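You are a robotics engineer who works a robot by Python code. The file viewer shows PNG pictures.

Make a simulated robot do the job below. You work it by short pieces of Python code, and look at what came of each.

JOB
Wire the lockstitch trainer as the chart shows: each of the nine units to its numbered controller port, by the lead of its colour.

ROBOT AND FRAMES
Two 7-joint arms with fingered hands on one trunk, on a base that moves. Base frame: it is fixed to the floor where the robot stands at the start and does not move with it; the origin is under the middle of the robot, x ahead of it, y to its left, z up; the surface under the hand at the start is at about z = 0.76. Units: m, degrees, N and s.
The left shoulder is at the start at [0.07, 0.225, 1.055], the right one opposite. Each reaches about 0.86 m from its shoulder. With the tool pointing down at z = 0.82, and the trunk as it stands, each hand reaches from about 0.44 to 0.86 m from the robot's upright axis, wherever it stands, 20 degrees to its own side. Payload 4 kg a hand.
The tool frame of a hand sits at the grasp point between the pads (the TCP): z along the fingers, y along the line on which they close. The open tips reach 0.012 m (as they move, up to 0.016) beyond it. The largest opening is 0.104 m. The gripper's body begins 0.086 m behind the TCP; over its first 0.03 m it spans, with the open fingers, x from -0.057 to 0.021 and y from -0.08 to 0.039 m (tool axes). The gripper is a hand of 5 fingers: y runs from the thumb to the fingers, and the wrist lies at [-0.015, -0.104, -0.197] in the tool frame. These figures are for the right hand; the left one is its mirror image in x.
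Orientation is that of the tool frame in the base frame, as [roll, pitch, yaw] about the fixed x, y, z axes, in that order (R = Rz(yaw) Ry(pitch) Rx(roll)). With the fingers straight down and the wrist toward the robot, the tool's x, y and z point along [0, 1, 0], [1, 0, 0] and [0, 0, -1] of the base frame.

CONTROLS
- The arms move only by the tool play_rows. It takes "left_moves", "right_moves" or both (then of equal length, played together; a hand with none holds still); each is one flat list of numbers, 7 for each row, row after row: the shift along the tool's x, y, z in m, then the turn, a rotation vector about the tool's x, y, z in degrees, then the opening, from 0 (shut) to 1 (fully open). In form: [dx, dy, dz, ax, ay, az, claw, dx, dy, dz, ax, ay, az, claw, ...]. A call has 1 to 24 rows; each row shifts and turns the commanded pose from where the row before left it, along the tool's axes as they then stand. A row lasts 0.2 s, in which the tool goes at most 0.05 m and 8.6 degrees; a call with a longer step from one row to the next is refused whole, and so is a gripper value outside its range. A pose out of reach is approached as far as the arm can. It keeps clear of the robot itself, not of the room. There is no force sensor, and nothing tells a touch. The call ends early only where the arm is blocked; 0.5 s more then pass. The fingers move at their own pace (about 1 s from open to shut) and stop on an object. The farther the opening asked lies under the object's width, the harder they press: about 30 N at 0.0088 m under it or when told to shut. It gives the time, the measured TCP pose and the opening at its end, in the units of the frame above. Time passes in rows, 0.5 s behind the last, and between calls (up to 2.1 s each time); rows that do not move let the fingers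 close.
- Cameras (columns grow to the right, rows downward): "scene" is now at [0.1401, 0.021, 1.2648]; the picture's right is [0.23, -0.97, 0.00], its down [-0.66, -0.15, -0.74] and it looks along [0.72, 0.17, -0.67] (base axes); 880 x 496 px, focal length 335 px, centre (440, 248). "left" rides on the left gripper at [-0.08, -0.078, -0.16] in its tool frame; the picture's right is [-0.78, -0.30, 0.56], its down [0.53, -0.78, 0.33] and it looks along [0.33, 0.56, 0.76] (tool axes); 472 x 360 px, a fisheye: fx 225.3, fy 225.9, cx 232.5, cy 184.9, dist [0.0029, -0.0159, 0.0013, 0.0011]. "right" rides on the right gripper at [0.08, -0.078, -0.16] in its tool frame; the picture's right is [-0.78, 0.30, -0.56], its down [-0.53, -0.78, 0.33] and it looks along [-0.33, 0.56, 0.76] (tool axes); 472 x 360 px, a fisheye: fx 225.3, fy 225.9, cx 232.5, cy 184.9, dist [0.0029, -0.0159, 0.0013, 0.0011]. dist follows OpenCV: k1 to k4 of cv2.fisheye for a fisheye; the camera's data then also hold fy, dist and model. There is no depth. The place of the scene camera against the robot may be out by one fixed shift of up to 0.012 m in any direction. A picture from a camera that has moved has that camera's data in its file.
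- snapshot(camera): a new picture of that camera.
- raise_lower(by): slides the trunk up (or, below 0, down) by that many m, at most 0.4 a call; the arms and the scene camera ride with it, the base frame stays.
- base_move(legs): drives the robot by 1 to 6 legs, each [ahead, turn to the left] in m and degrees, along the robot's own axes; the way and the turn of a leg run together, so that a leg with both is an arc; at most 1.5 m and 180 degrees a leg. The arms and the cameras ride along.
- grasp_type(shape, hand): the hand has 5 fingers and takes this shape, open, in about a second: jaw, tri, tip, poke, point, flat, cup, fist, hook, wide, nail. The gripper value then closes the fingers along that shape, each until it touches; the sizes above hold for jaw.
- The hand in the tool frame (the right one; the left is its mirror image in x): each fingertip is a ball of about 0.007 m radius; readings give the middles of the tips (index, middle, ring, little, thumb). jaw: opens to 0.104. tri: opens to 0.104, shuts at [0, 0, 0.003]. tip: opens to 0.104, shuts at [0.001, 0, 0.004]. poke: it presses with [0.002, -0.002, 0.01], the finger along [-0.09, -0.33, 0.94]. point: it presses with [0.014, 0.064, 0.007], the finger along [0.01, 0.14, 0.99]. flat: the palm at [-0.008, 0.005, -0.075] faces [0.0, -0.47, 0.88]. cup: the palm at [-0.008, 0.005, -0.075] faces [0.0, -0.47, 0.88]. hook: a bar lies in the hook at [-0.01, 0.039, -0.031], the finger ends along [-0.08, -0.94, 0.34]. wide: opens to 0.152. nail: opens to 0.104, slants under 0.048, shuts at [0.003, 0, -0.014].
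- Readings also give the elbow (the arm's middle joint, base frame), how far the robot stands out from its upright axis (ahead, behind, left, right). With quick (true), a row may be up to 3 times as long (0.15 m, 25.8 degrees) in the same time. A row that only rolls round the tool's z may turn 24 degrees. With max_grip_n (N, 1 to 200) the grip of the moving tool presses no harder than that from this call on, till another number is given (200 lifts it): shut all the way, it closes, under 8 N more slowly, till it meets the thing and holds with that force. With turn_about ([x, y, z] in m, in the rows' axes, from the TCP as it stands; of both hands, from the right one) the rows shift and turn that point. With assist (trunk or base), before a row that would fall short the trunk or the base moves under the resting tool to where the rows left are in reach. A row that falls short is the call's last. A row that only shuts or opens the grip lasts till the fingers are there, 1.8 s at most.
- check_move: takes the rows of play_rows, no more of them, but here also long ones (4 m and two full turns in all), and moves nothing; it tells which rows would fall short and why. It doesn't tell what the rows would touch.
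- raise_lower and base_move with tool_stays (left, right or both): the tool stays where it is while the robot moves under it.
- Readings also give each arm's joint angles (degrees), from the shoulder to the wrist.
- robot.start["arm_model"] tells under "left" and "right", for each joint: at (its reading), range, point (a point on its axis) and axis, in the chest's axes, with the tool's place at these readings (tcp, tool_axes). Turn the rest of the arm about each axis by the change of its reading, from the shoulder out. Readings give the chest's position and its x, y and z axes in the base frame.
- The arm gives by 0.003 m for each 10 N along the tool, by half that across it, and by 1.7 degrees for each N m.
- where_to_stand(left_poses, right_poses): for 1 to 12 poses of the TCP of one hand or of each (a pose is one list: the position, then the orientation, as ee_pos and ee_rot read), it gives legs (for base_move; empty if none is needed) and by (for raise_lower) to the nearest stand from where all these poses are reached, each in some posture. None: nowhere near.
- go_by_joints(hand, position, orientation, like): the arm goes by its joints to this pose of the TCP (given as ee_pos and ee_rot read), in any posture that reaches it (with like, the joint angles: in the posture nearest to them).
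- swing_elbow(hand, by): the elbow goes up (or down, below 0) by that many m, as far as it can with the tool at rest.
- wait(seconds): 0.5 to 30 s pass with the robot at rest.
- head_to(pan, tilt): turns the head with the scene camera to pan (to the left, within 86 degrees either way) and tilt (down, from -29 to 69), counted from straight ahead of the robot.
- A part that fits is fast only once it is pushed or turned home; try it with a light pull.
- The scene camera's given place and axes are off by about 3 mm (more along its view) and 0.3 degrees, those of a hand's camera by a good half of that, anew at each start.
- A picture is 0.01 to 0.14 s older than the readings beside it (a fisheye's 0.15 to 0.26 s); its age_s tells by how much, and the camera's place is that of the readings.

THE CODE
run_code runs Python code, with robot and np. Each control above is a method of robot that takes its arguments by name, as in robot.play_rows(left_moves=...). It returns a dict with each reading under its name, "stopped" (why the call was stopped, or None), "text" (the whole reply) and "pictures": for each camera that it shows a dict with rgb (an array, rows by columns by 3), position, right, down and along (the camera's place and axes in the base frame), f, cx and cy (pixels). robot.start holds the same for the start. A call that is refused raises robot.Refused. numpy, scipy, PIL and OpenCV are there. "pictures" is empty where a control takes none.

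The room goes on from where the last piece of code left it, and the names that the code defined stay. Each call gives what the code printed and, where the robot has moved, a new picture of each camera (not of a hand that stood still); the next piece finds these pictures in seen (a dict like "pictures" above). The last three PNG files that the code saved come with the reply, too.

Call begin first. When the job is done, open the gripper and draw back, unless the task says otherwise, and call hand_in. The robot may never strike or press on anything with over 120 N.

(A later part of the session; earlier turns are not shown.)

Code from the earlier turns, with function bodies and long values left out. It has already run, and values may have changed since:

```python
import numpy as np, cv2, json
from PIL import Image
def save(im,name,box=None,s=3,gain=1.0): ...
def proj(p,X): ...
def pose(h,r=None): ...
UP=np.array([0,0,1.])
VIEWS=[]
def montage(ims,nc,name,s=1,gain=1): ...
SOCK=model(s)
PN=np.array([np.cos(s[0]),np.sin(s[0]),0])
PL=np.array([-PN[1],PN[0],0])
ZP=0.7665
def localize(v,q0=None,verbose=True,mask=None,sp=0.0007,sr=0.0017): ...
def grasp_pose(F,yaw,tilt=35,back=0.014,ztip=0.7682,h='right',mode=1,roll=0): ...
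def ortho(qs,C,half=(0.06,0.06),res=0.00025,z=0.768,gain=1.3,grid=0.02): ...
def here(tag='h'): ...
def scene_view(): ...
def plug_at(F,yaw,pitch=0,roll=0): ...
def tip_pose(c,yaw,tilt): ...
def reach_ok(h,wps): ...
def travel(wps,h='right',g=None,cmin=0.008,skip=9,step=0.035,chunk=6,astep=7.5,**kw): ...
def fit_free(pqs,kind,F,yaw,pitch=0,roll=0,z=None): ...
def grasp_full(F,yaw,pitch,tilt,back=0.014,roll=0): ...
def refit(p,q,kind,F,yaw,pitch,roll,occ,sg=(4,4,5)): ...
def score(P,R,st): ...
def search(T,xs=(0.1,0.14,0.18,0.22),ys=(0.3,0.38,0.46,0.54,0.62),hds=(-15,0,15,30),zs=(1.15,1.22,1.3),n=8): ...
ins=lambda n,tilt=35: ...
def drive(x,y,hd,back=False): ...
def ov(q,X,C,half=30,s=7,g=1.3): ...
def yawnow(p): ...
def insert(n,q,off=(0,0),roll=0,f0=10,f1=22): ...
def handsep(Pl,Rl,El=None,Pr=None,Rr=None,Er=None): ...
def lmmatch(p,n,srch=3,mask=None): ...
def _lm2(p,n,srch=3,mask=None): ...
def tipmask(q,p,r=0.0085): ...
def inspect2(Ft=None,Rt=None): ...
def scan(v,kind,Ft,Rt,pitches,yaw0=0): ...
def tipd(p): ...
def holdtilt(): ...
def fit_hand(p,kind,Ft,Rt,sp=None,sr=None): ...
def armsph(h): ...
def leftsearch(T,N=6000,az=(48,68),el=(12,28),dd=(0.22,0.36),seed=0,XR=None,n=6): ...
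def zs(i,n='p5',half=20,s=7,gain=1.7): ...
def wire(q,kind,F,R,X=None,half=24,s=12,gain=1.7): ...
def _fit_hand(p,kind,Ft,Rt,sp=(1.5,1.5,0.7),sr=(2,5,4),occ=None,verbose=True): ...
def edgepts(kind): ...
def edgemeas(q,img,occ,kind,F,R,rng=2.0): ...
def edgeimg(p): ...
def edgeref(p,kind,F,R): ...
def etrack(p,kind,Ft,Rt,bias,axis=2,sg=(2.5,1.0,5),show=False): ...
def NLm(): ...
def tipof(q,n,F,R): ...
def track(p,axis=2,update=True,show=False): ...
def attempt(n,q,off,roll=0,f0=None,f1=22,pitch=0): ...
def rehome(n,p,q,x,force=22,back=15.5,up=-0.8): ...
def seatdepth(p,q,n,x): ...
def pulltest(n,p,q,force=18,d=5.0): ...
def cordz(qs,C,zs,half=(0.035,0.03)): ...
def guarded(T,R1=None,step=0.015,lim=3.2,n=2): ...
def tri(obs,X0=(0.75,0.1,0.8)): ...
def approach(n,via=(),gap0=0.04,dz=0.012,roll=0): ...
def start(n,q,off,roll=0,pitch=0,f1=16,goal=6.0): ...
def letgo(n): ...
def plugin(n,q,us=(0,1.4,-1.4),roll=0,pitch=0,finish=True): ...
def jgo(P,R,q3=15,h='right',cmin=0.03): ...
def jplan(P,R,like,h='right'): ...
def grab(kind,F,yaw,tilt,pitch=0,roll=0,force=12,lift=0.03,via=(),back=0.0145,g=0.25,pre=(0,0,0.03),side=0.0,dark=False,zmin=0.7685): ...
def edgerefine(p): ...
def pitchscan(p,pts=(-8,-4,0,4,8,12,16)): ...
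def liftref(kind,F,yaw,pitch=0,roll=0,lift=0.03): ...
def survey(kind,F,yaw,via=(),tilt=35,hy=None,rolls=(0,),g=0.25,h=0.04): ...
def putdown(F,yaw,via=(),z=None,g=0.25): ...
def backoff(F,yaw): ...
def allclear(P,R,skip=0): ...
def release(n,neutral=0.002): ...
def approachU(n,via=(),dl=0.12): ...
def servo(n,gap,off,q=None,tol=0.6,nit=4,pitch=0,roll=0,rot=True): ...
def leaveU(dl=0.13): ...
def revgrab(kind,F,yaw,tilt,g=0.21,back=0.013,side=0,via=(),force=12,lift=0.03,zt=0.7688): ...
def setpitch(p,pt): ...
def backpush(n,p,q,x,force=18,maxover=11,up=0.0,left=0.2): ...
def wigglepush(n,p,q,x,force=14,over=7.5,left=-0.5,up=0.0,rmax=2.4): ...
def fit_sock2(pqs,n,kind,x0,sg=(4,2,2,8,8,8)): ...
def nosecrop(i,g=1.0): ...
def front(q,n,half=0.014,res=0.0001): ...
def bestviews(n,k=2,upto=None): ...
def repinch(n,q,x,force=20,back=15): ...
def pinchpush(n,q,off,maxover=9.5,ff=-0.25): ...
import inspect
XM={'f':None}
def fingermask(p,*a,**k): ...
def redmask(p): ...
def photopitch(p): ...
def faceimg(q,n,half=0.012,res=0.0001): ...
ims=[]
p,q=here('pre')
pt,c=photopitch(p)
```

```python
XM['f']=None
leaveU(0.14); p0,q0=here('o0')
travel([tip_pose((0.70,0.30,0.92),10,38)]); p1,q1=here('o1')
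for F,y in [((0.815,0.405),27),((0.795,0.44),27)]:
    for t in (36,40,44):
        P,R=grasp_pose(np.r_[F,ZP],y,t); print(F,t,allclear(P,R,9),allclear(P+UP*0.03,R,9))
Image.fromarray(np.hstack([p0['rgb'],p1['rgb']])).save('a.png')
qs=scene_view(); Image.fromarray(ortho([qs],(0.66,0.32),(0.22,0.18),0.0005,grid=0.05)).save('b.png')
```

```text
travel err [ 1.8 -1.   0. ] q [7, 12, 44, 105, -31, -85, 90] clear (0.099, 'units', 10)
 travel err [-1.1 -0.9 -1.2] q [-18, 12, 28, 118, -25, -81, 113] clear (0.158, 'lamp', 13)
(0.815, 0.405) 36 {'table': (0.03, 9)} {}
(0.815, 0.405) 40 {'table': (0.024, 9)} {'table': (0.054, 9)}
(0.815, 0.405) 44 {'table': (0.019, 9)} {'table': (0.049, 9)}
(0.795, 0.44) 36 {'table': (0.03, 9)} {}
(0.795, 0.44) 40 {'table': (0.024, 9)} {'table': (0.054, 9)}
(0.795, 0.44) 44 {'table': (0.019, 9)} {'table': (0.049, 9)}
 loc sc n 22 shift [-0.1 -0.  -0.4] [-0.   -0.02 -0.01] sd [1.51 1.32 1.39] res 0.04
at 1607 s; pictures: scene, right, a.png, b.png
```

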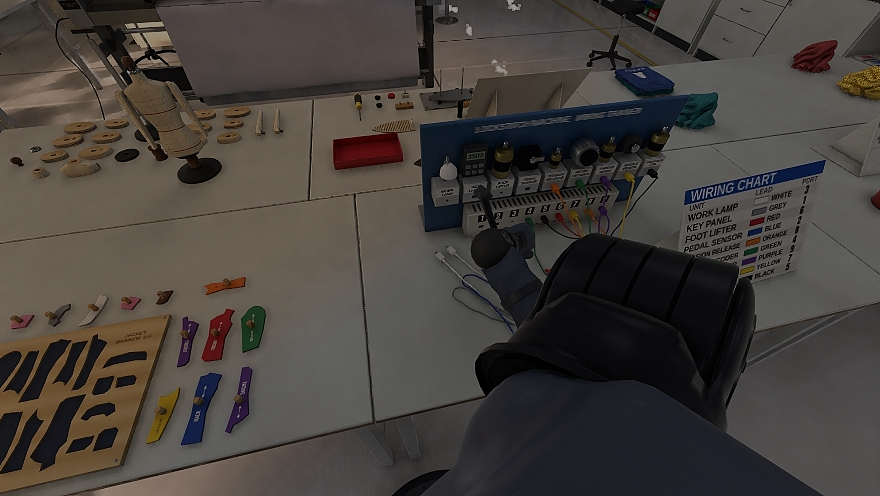

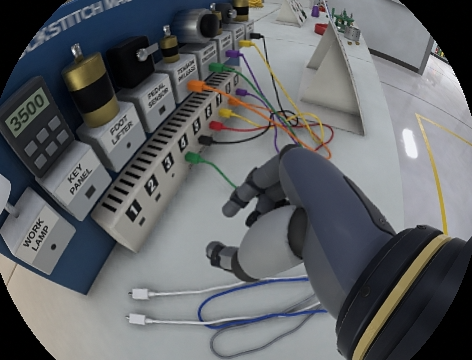

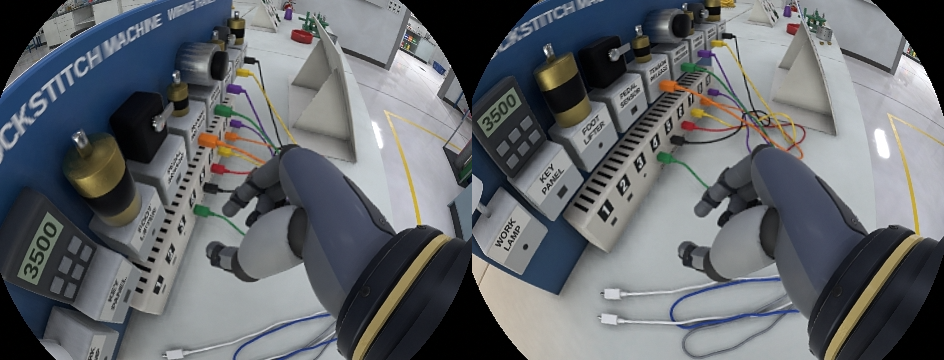

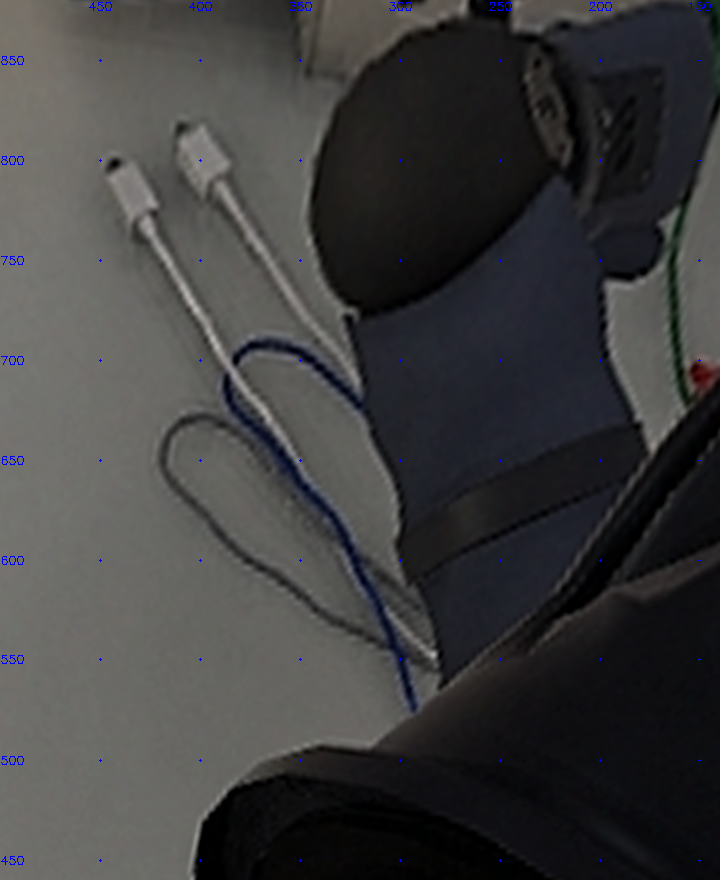

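```python
F0=(0.813,0.405)
pqs=survey('round',F0,27,hy=22,tilt=38)
x,ims=fit_free(pqs,'round',F0,27); Image.fromarray(np.hstack(ims)).save('a.png')
x2,ims=fit_free(pqs,'side',F0,27,z=0.7675); Image.fromarray(np.hstack(ims)).save('c.png')
```

```text
travel err [1.  1.1 0.4] q [-7, 12, 14, 95, -32, -66, 121] clear (0.081, 'table', 9)
 travel err [-0.3  1.1 -1.5] q [-7, 16, 16, 88, -30, -61, 122] clear (0.065, 'table', 9)
 free fit [809.3 405.8 767.   33.9   1.8  -0.8] sd [0.2 0.1 0.4 0.4 0.8 0.8] rms 1.09
 free fit [808.8 405.5 767.1  32.5   3.9  -3.8] sd [0.3 0.1 0.4 0.4 0.7 0.6] rms 1.55
at 1611 s; pictures: scene, right, b.png, a.png, c.png
```

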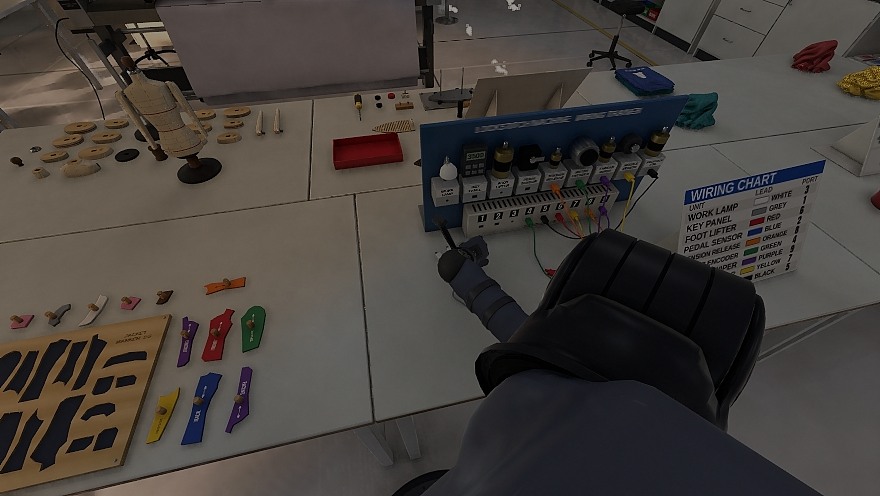

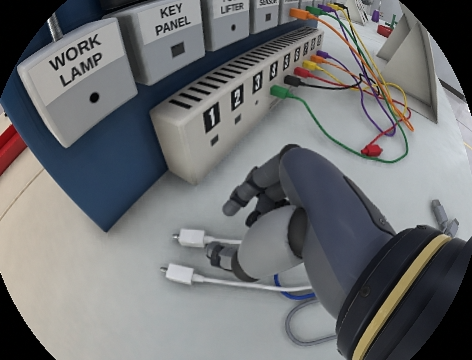

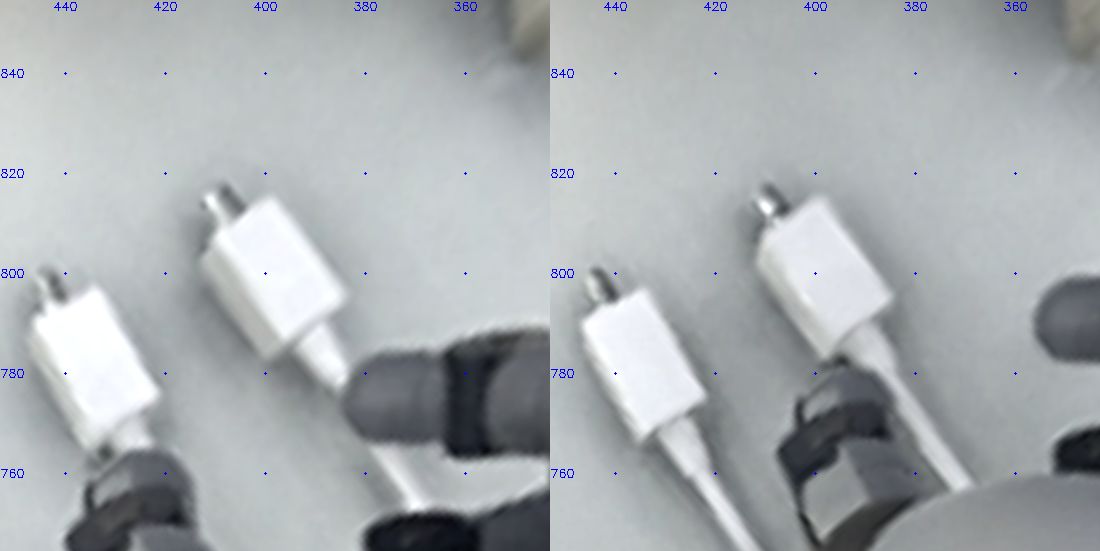

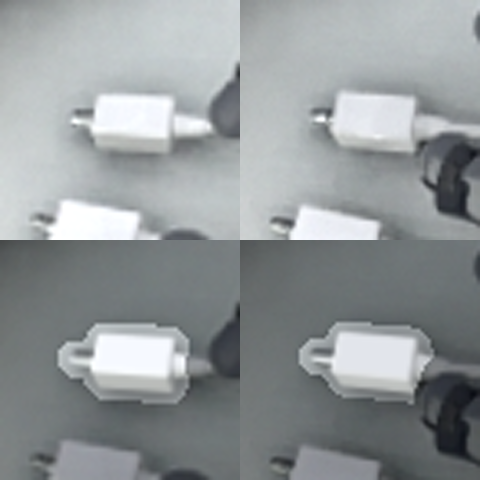

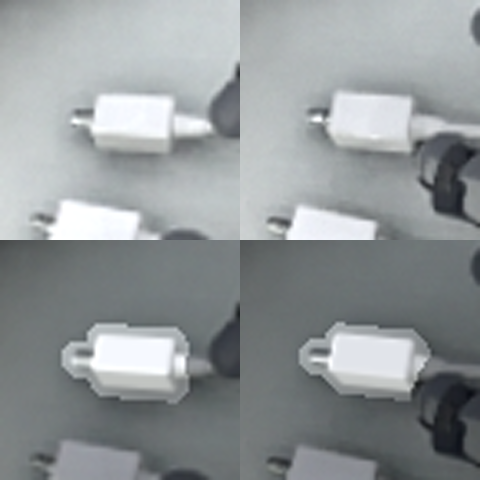

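```python
r=grab('round',np.r_[x[:2]/1000,ZP],x[3],37,g=0.23,back=0.015)
if r:
    p,q=r; pitchscan(p); photopitch(p)
```

```text
travel err [ 0.6 -2.6  2.3] q [-6, 22, 13, 80, -22, -49, 116] clear (0.047, 'table', 9)
 refit [809.8 405.9  34.7] rms 1.84
 off [-0.9  1.   1.3]
 off [ 0.1 -0.5  0.7]
 shut w 0.0197 tips [0.001  0.0131 0.0025] [ 0.0009 -0.0137  0.0024]
 refit [810.  405.7  34.2] rms 2.24
 tips rel. plug [[-15.8, -13.9, 2.9], [-16.1, 12.9, 3.0]]
 in hand d [ 0.3 -0.1 -0.   0.3  0.1 -2.6] sd [0.1 0.1 0.1 0.5 0.3 0.5] rms 2.22
 edge refine [-0.6  0.5  1.7] 0.36
 bias [-0.5 -0.3 -0.4 -0.3 -1.1]
 hold F [11.8 -0.9 14.2] tilt 36.7
-8: yaw -1.8 rms 0.50 | -4: yaw -0.8 rms 0.31 | 0: yaw 0.5 rms 0.23 | 4: yaw 2.0 rms 0.27 | 8: yaw 3.8 rms 0.39 | 12: yaw 5.8 rms 0.57 | 16: yaw 6.9 rms 0.61
 in hand d [ 0.8 -0.4 -0.2  9.7  4.9 -5.5] sd [0.2 0.2 0.5 1.7 1.  0.7] rms 2.13
 photo: roll 9.7 pitchup -4.9 yaw -5.5
at 1620 s; pictures: scene, right, b.png, a.png
```

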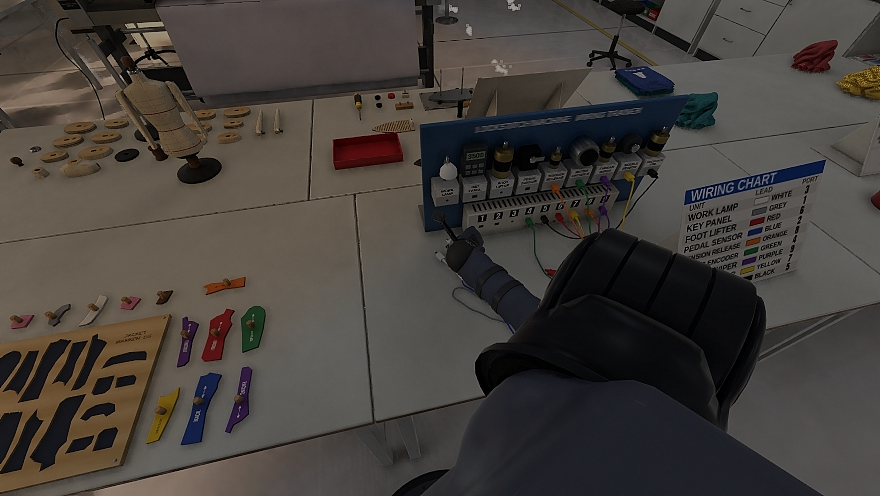

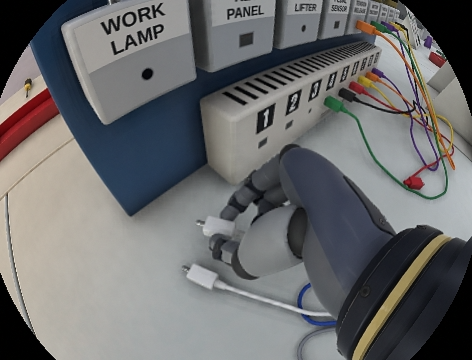

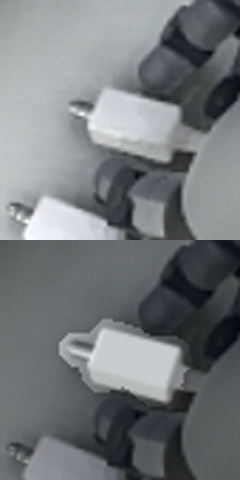

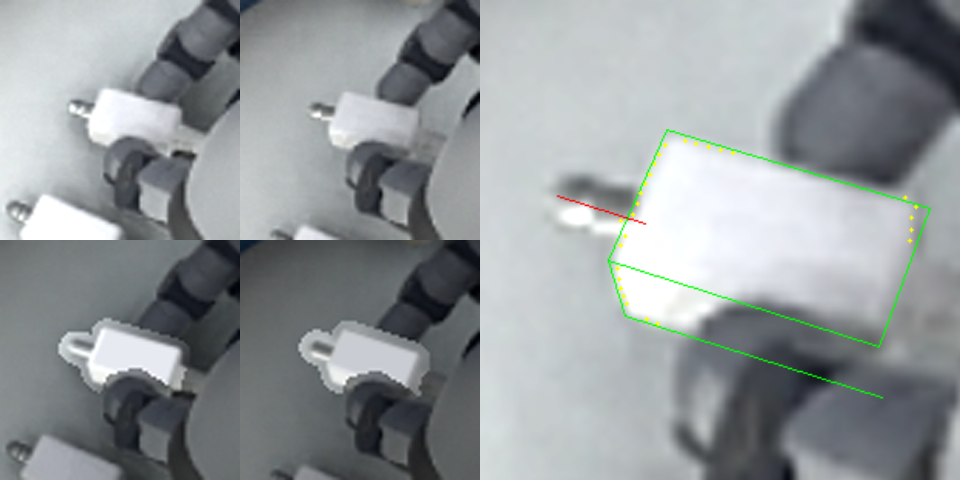

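```python
p,q=approach('p3',via=[plug_at((0.775,0.36,0.815),25),plug_at((0.785,0.25,0.82),10)])
pitchscan(p); photopitch(p); print(np.round(np.array(p['tips'])[[0,4]]*1000,1))
```

```text
travel err [ 1.1 -0.2 -2.6] q [-6, 27, 28, 73, -21, -57, 124] clear (0.055, 'units', 13)
{'slip': [0.2, -0.5], 'pitchup': np.float64(-0.0), 'yaw': np.float64(1.1), 'rms': 0.28, 'n': 25, 'skew': 1.4}
 tip in/left/up [-14.7   0.   -1.3] yaw/pitch/roll [ 1.5 -0.1 -0. ]
-8: yaw 0.7 rms 0.56 | -4: yaw 0.3 rms 0.33 | 0: yaw 1.2 rms 0.28 | 4: yaw 2.5 rms 0.21 | 8: yaw 3.8 rms 0.25 | 12: yaw 4.4 rms 0.39 | 16: yaw 5.5 rms 0.61
 in hand d [ 0.2 -0.  -0.4  5.  -3.2 -2.2] sd [0.2 0.2 0.4 1.3 1.1 0.7] rms 2.31
 photo: roll 5.1 pitchup 3.1 yaw -1.1
[[  1.2  12.4   3.5]
 [  0.8 -13.2   1.9]]
at 1624 s; pictures: scene, right, a.png
```

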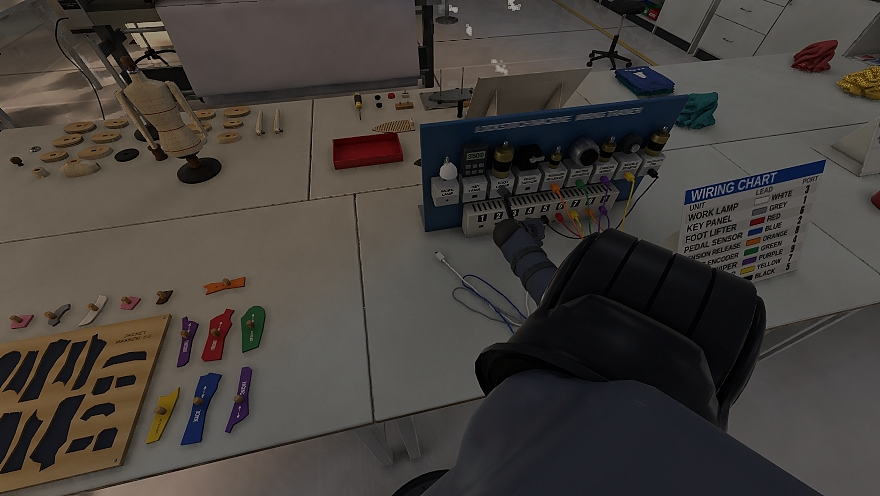

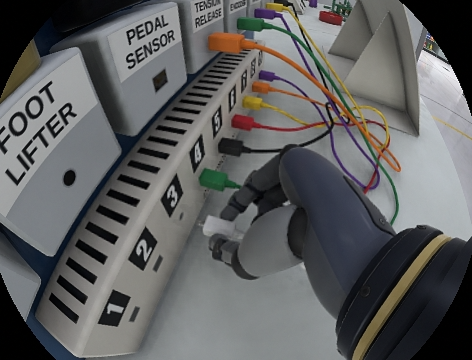

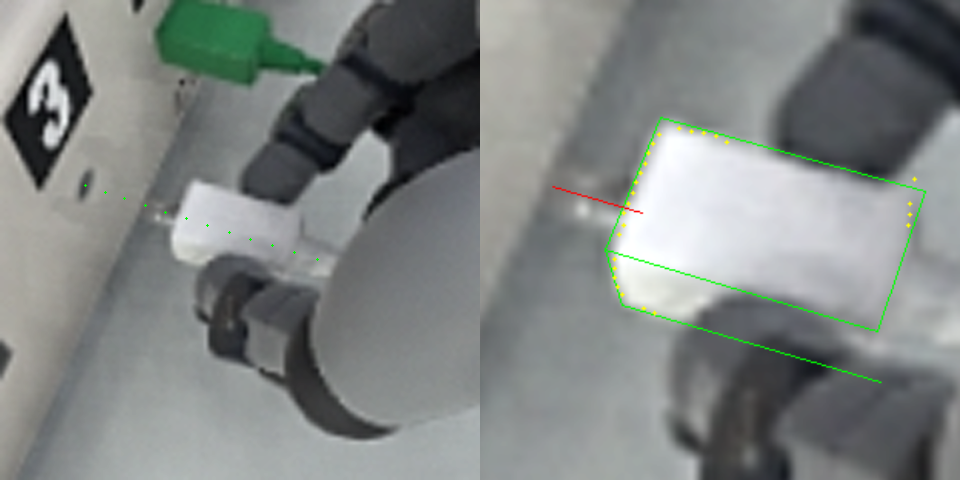

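```python
setpitch(p,2)
r=plugin('p3',q,us=((-0.2,0),(-0.8,-1.4),(0.4,1.4)))
```

```text
pitch 2 yaw 1.7 tilt 34.7
try (-0.2, 0)
  servo tip [-5.6 -0.2 -0.1] ang 0.5 lm 17 {'slip': [0.4, -0.5], 'pitchup': 2.0, 'yaw': -1.0, 'rms': 0.26, 'n': 24.0, 'skew': 2.3} (0.039, 'units', 13)
  servo tip [-2.3 -0.5 -0.2] ang 2.3 lm 15 {'slip': [0.2, -0.0], 'pitchup': 2.0, 'yaw': -3.7, 'rms': 0.25, 'n': 24.0, 'skew': 3.4} (0.036, 'units', 13)
  in -0:-1.2/-1.2(0.3,-0.7)y-4 2:-0.4/-0.5(-0.3,0.1)y-4 4:2.3/1.4(-0.8,-0.0)y-3 6:3.7/2.6(-0.0,0.3)y-0 8:5.2/3.6(0.0,0.9)y-2 11:6.4/4.4(-0.2,-0.0)y-0 13:7.6/5.1(0.1,-0.0)y-0 16:10.5/9.5(-0.2,-0.1)y-1 {'slip': [-0.8, -0.9], 'pitchup': np.float64(2.0), 'yaw': np.float64(-0.8), 'rms': 0.41, 'n': 25, 'skew': 2.0}
 free in socket [ 0.1  0.3  0.  -0.8]
 shut w 0.0007 tips [0.0019 0.0063 0.0046] [-0.0006 -0.0095  0.0035]
  cmd -32.0 hand [-34.   -0.4  -0.2] plug [-0.3  0.2  0.  -0.6] tips [ 2.5 15.8  1.1]
  cmd -29.8 hand [-33.7  -0.5  -0.2] plug [-0.3  0.2  0.  -0.6] tips [ 2.8 14.9  1.2]
  cmd -27.6 hand [-32.8  -0.5  -0.1] plug [-0.3  0.1  0.  -0.8] tips [ 2.8 14.9  1.2]
 seated p3 body front in/left/up [ 0.3 -0.1  0.1] ang [ 0.7 -5.3  8.2] rms 2.03
 edge depth [-0.4  0.3  0.  -1. ]
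 shut w 0.0098 tips [0.0008 0.0096 0.0044] [ 0.     -0.0135  0.0027]
 pull: before -0.2 under pull 0.1, hand -17.0 (cmd -20.8)
 seated p3 body front in/left/up [-0.9 -0.1 -0. ] ang [-0.1  1.4  3.4] rms 1.96
RESULT p3 seated
at 1660 s; pictures: scene, right, c.png, b.png, a.png
```

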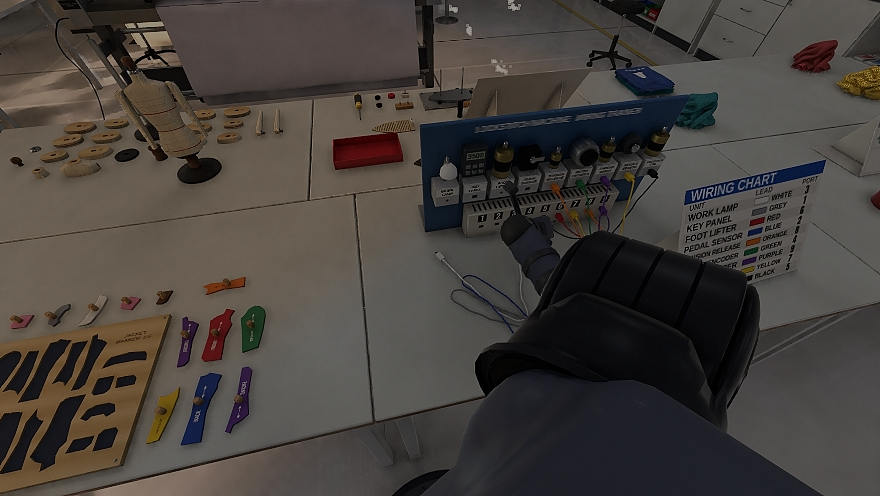

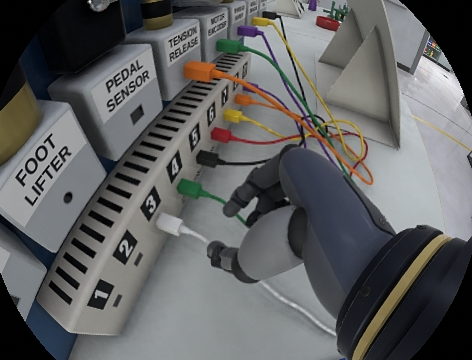

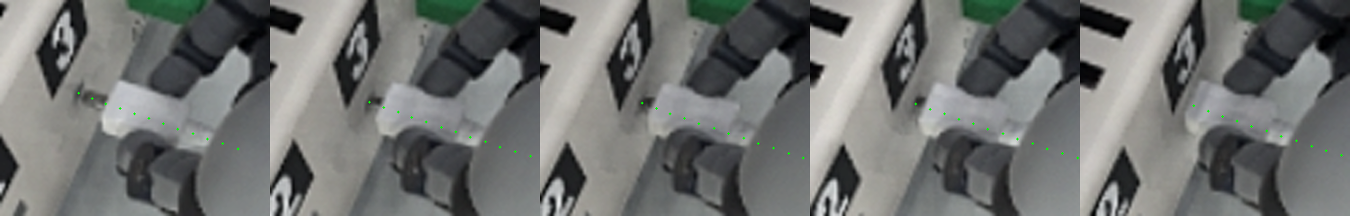

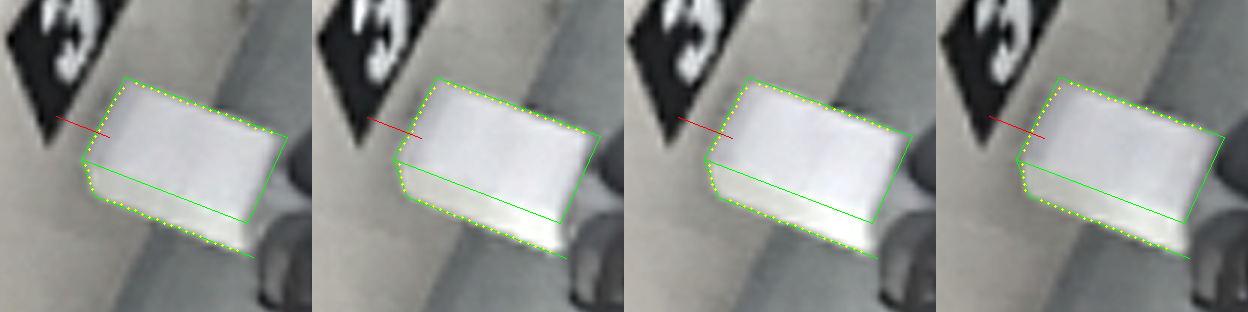

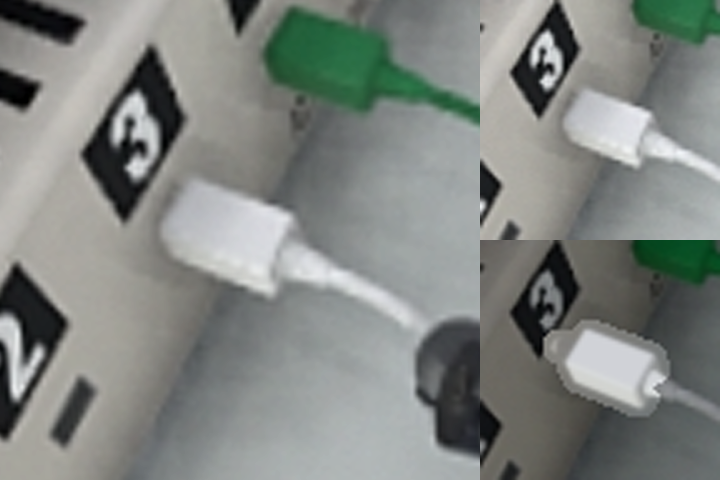

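```python
P,R=pose('right')
travel([(P+UP*0.025-PN*0.04+PL*0.015,R),tip_pose((0.62,0.23,0.89),40,35)]); p1,q1=here('o1')
travel([tip_pose((0.52,0.20,0.86),85,35)]); p2,q2=here('o2')
Image.fromarray(np.hstack([p1['rgb'],p2['rgb']])).save('a.png')
Image.fromarray(ortho([q2],(0.62,0.27),(0.23,0.2),0.00045,grid=0.05,gain=1.1)).save('b.png')
```

```text
travel err [ 0.5  2.2 -3.2] q [-55, 19, 37, 120, 1, -42, 105] clear (0.144, 'table', 9)
 travel err [ 0.2 -1.3 -2.5] q [-61, 13, 50, 100, 107, -38, -26] clear (0.121, 'table', 9)
at 1666 s; pictures: scene, right, a.png, b.png
```

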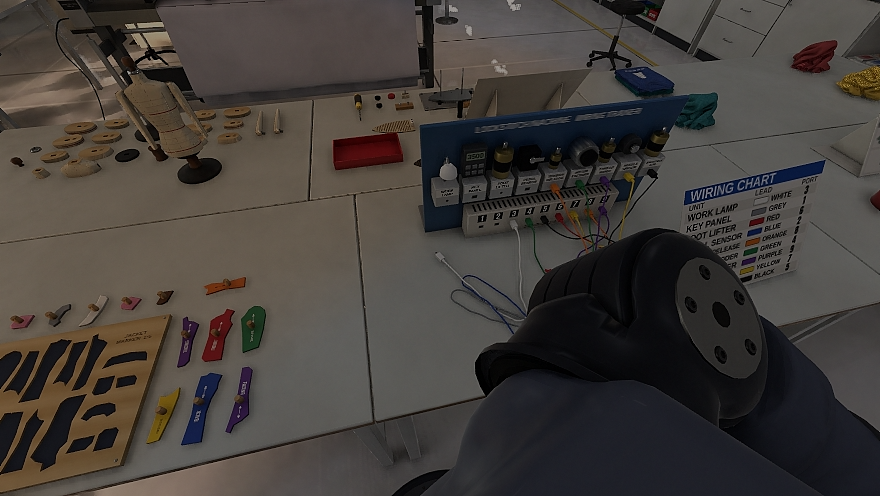

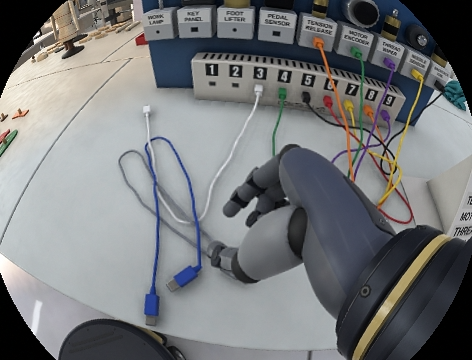

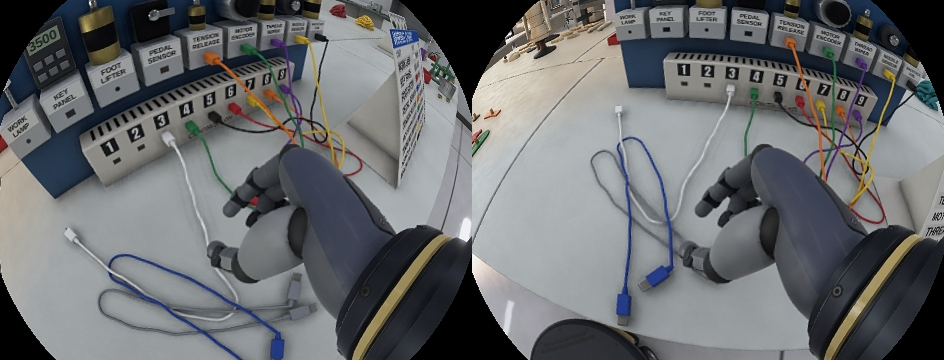

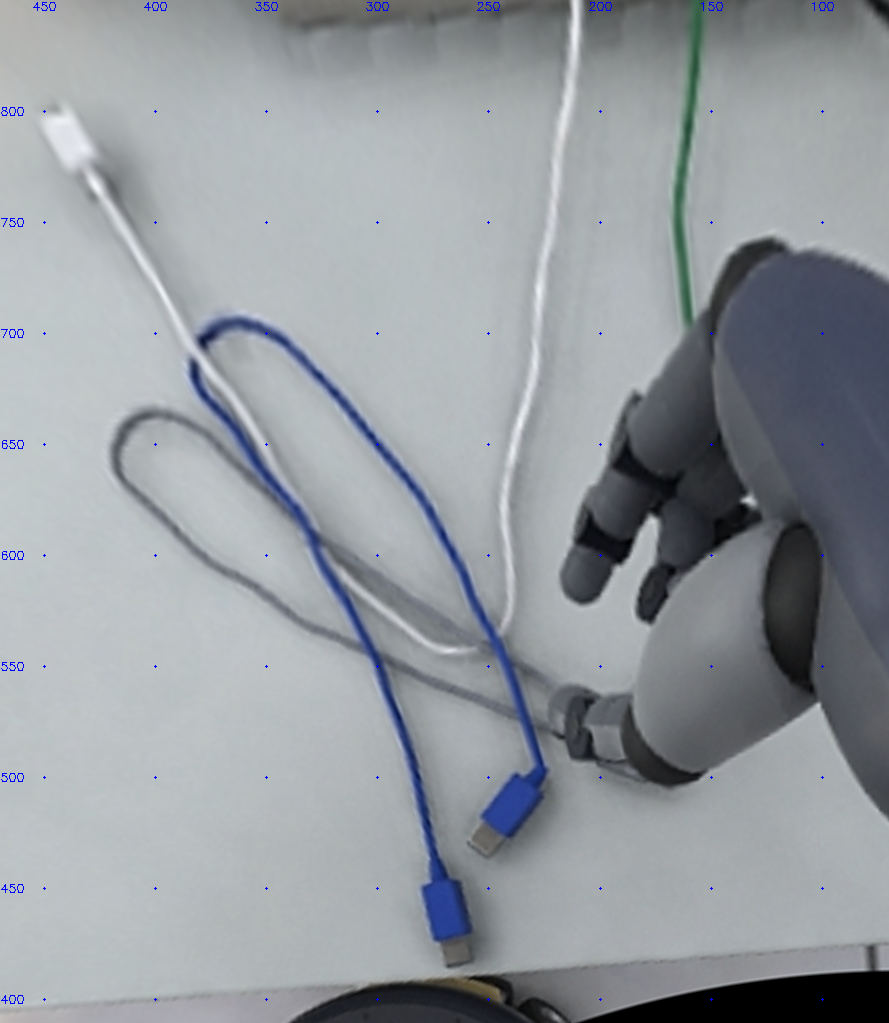

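```python
F0=(0.477,0.247)
pqs=survey('rect',F0,140,hy=128,tilt=36,via=[tip_pose((0.50,0.18,0.84),110,36)])
x,ims=fit_free(pqs,'rect',F0,140); Image.fromarray(np.hstack(ims)).save('a.png')
```

```text
travel err [-0.6  1.2  2.6] q [-50, 27, 51, 72, 110, -78, -62] clear (0.086, 'table', 9)
 travel err [ 1.5 -0.1 -1.4] q [-44, 28, 47, 71, 107, -75, -59] clear (0.067, 'table', 9)
 free fit [477.8 248.5 765.3 141.6   1.1  -2.4] sd [0.1 0.2 0.4 0.4 0.8 1. ] rms 1.33
at 1670 s; pictures: scene, right, b.png, a.png
```

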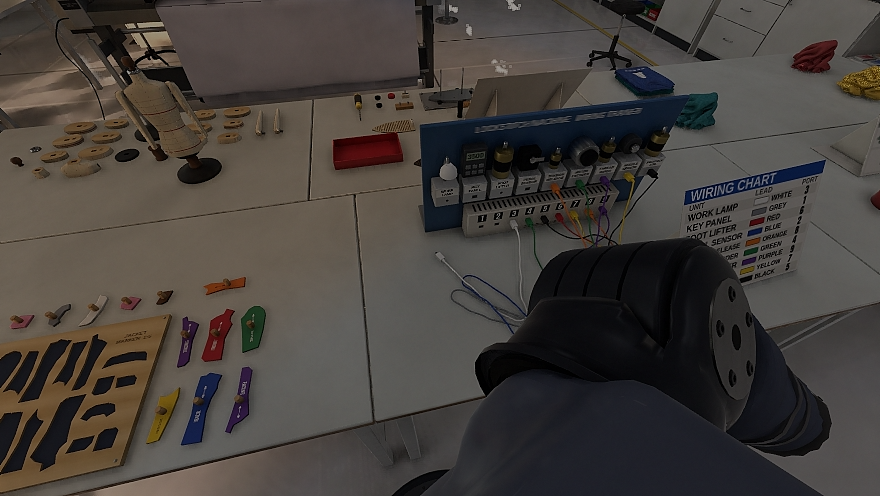

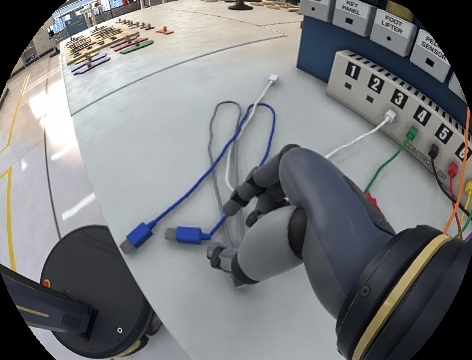

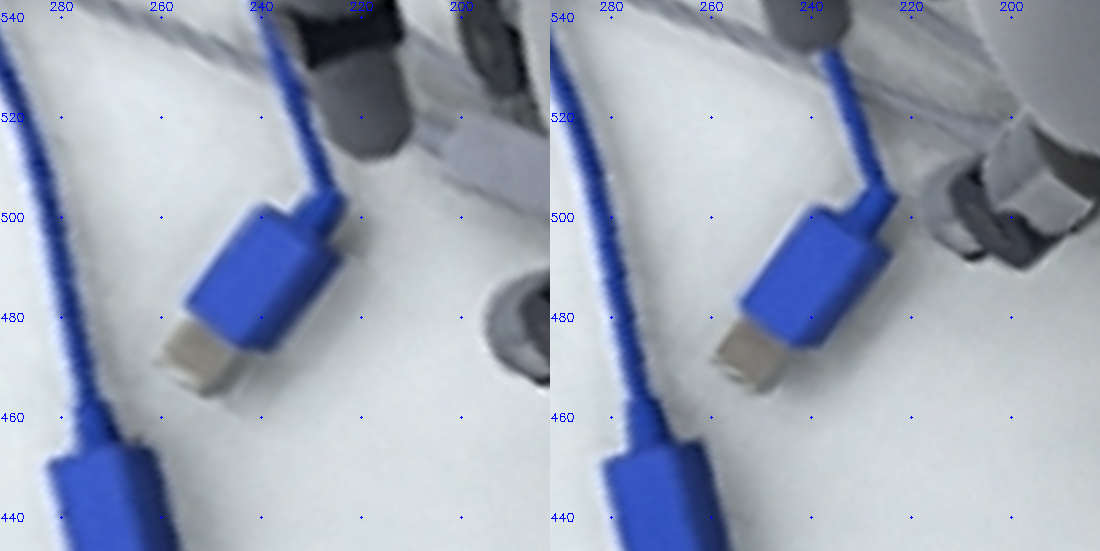

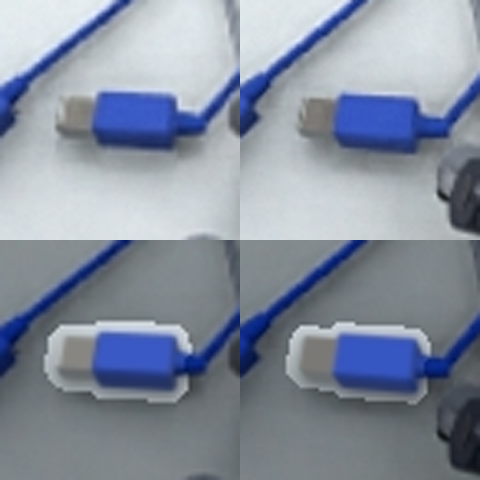

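```python
r=grab('rect',np.r_[x[:2]/1000,ZP],x[3],38,g=0.24,back=0.014)
if r:
    p,q=r; pitchscan(p); photopitch(p)
```

```text
travel err [-0.2  0.9 -0.6] q [-40, 30, 40, 69, 104, -81, -66] clear (0.043, 'table', 9)
 refit [477.7 246.9 142.8] rms 1.63
 off [-0.5 -1.1  1.1]
 off [-0.4  0.8  1.3]
 shut w 0.0112 tips [0.0012 0.0126 0.0044] [ 0.0018 -0.012   0.0027]
 refit [477.8 247.2 143.4] rms 2.33
 tips rel. plug [[-12.5, -13.2, 2.6], [-12.7, 12.8, 2.4]]
 in hand d [ 1.  -0.2  0.1  0.1 -0.1 -1. ] sd [0.1 0.1 0.1 0.5 0.3 0.3] rms 3.04
 edge refine [-1.2  0.5  0.1] 0.28
 bias [-0.7 -0.3 -0.7  0.  -0.2]
 hold F [ 9.1 -0.3 13. ] tilt 38.0
-8: yaw -2.1 rms 0.44 | -4: yaw -0.7 rms 0.21 | 0: yaw 0.7 rms 0.15 | 4: yaw 2.3 rms 0.28 | 8: yaw 4.3 rms 0.45 | 12: yaw 6.4 rms 0.61 | 16: yaw 5.0 rms 0.68
 in hand d [ 1.2 -0.3  0.4  2.7 -0.5  0.6] sd [0.1 0.2 0.4 1.3 0.7 0.4] rms 3.11
 photo: roll 2.7 pitchup 0.5 yaw 0.6
at 1679 s; pictures: scene, right, b.png, a.png
```

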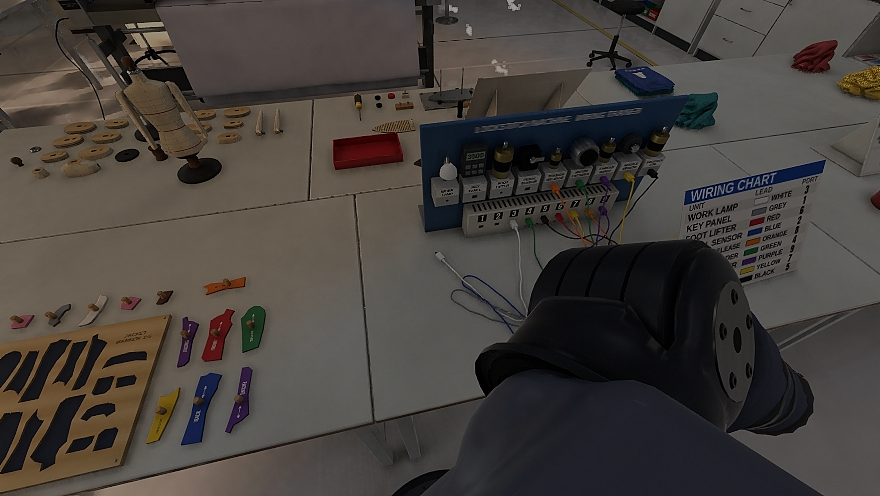

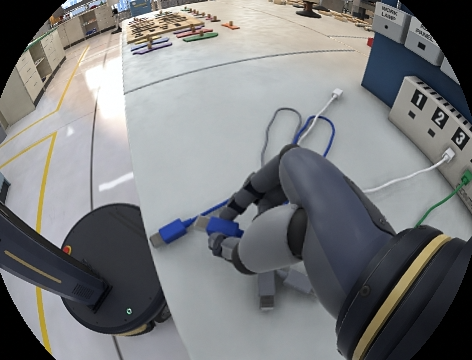

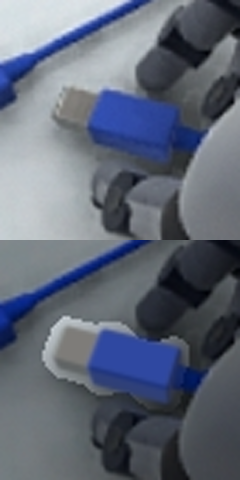

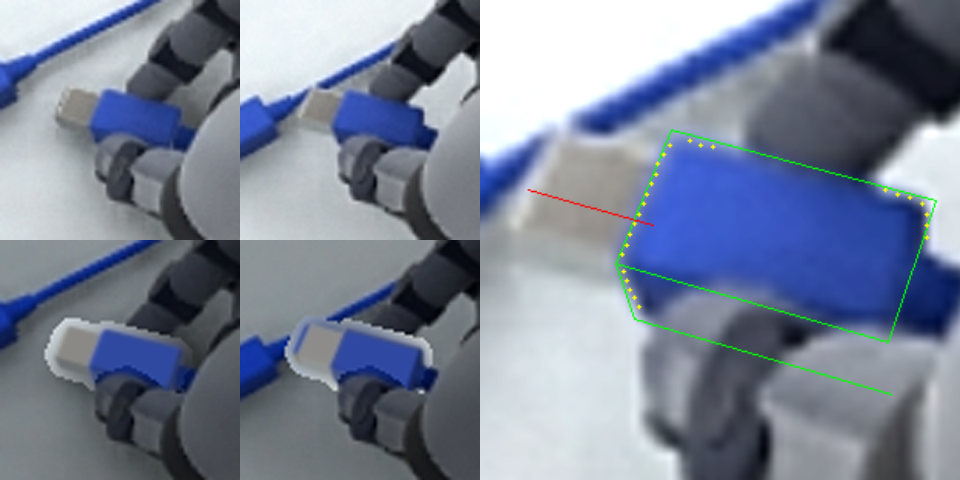

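```python
travel([plug_at((0.52,0.265,0.88),130),plug_at((0.60,0.275,0.905),85),plug_at((0.68,0.275,0.89),40),plug_at((0.75,0.265,0.84),12)],step=0.03,chunk=8)
p,q=here('c'); F,R,inf,im=track(p,show=True); print(inf); pitchscan(p); photopitch(p)
qs=scene_view(); save(qs['rgb'],'a.png',(400,180,620,360),5,1.5); Image.fromarray(im).save('b.png')
```

```text
travel err [-0.6 -2.8  0.6] q [-2, -2, 51, 99, -29, -52, 91] clear (0.102, 'table', 9)
{'slip': [0.2, 0.1], 'pitchup': np.float64(-0.0), 'yaw': np.float64(-1.4), 'rms': 0.17, 'n': 26, 'skew': 0.6}
-8: yaw -3.2 rms 0.59 | -4: yaw -2.6 rms 0.32 | 0: yaw -1.4 rms 0.17 | 4: yaw -0.1 rms 0.20 | 8: yaw 1.8 rms 0.34 | 12: yaw 0.2 rms 0.59 | 16: yaw -0.4 rms 0.87
 in hand d [ 0.9 -0.4 -0.4  1.5  6.9 -2.6] sd [0.1 0.2 0.4 1.4 0.7 0.4] rms 2.48
 photo: roll 1.6 pitchup -6.9 yaw -4.0
 loc sc n 22 shift [-0.4 -0.4 -0.2] [ 0.02 -0.01  0.02] sd [1.52 1.28 1.4 ] res 0.05
at 1685 s; pictures: scene, right, a.png, b.png
```

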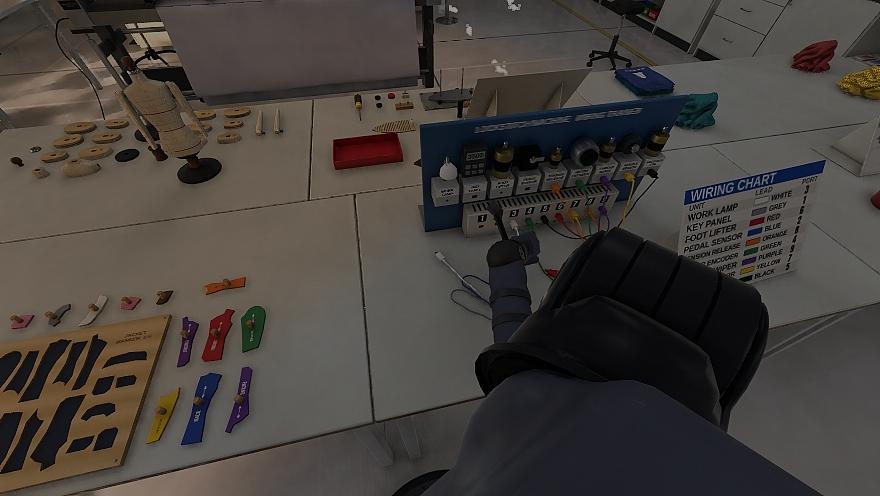

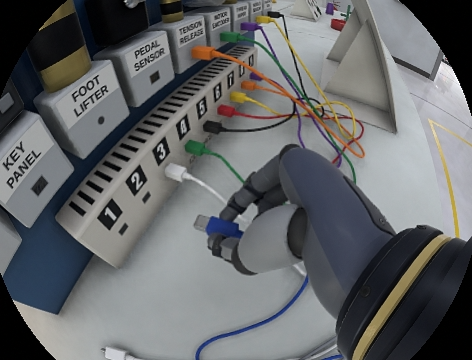

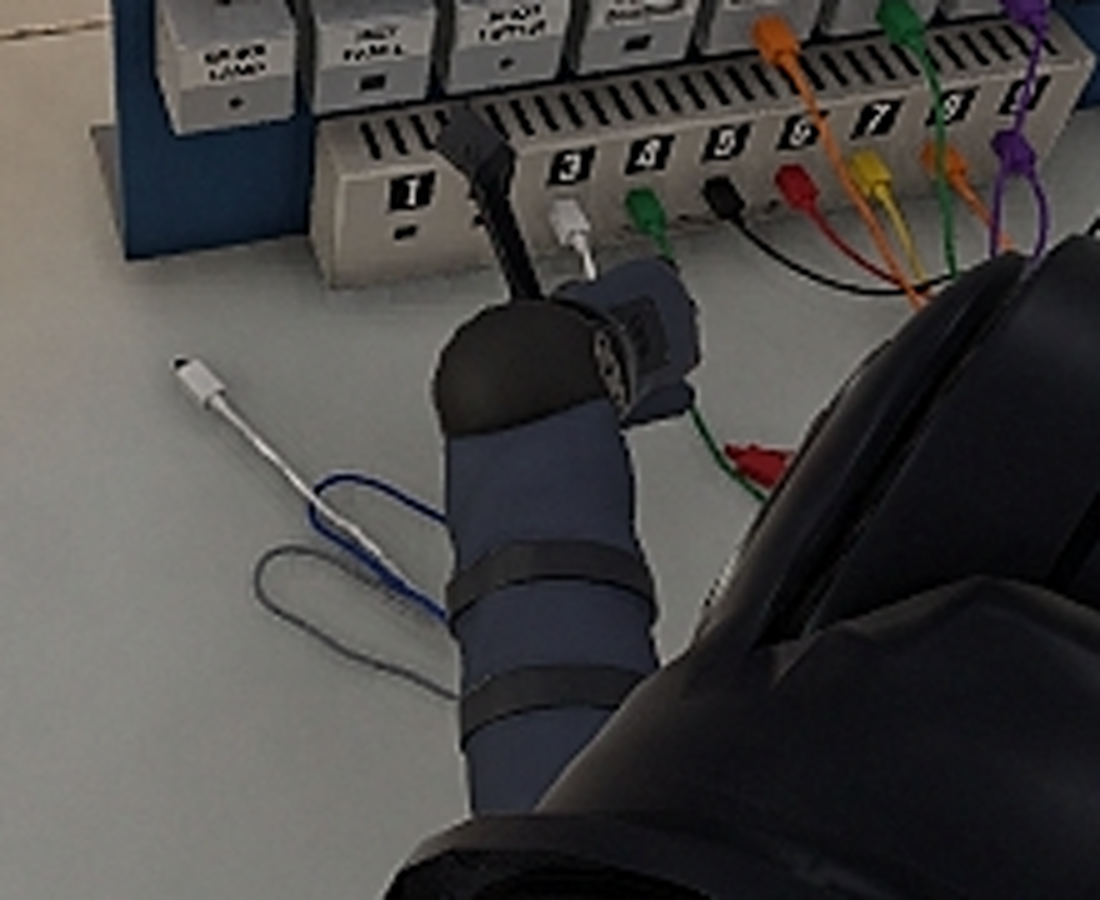

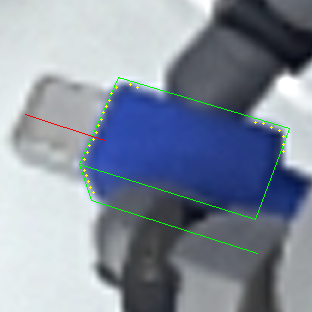

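```python
p,q=approach('p2'); pitchscan(p); photopitch(p)
```

```text
travel err [0.7 2.3 2.5] q [11, 5, 53, 77, -42, -48, 102] clear (0.052, 'lamp', 13)
{'slip': [0.1, 0.1], 'pitchup': np.float64(0.0), 'yaw': np.float64(-1.8), 'rms': 0.14, 'n': 26, 'skew': 0.7}
 tip in/left/up [-14.6   1.3   1.3] yaw/pitch/roll [-0.4  0.   0.3]
-8: yaw -4.0 rms 0.50 | -4: yaw -3.0 rms 0.24 | 0: yaw -1.8 rms 0.14 | 4: yaw -0.4 rms 0.25 | 8: yaw 1.5 rms 0.40 | 12: yaw -0.7 rms 0.56 | 16: yaw 1.6 rms 0.62
 in hand d [ 1.1 -0.3 -0.2  1.7 -1.4  0. ] sd [0.2 0.2 0.4 1.8 1.  0.6] rms 2.11
 photo: roll 1.7 pitchup 1.4 yaw -1.8
at 1687 s; pictures: scene, right, a.png
```

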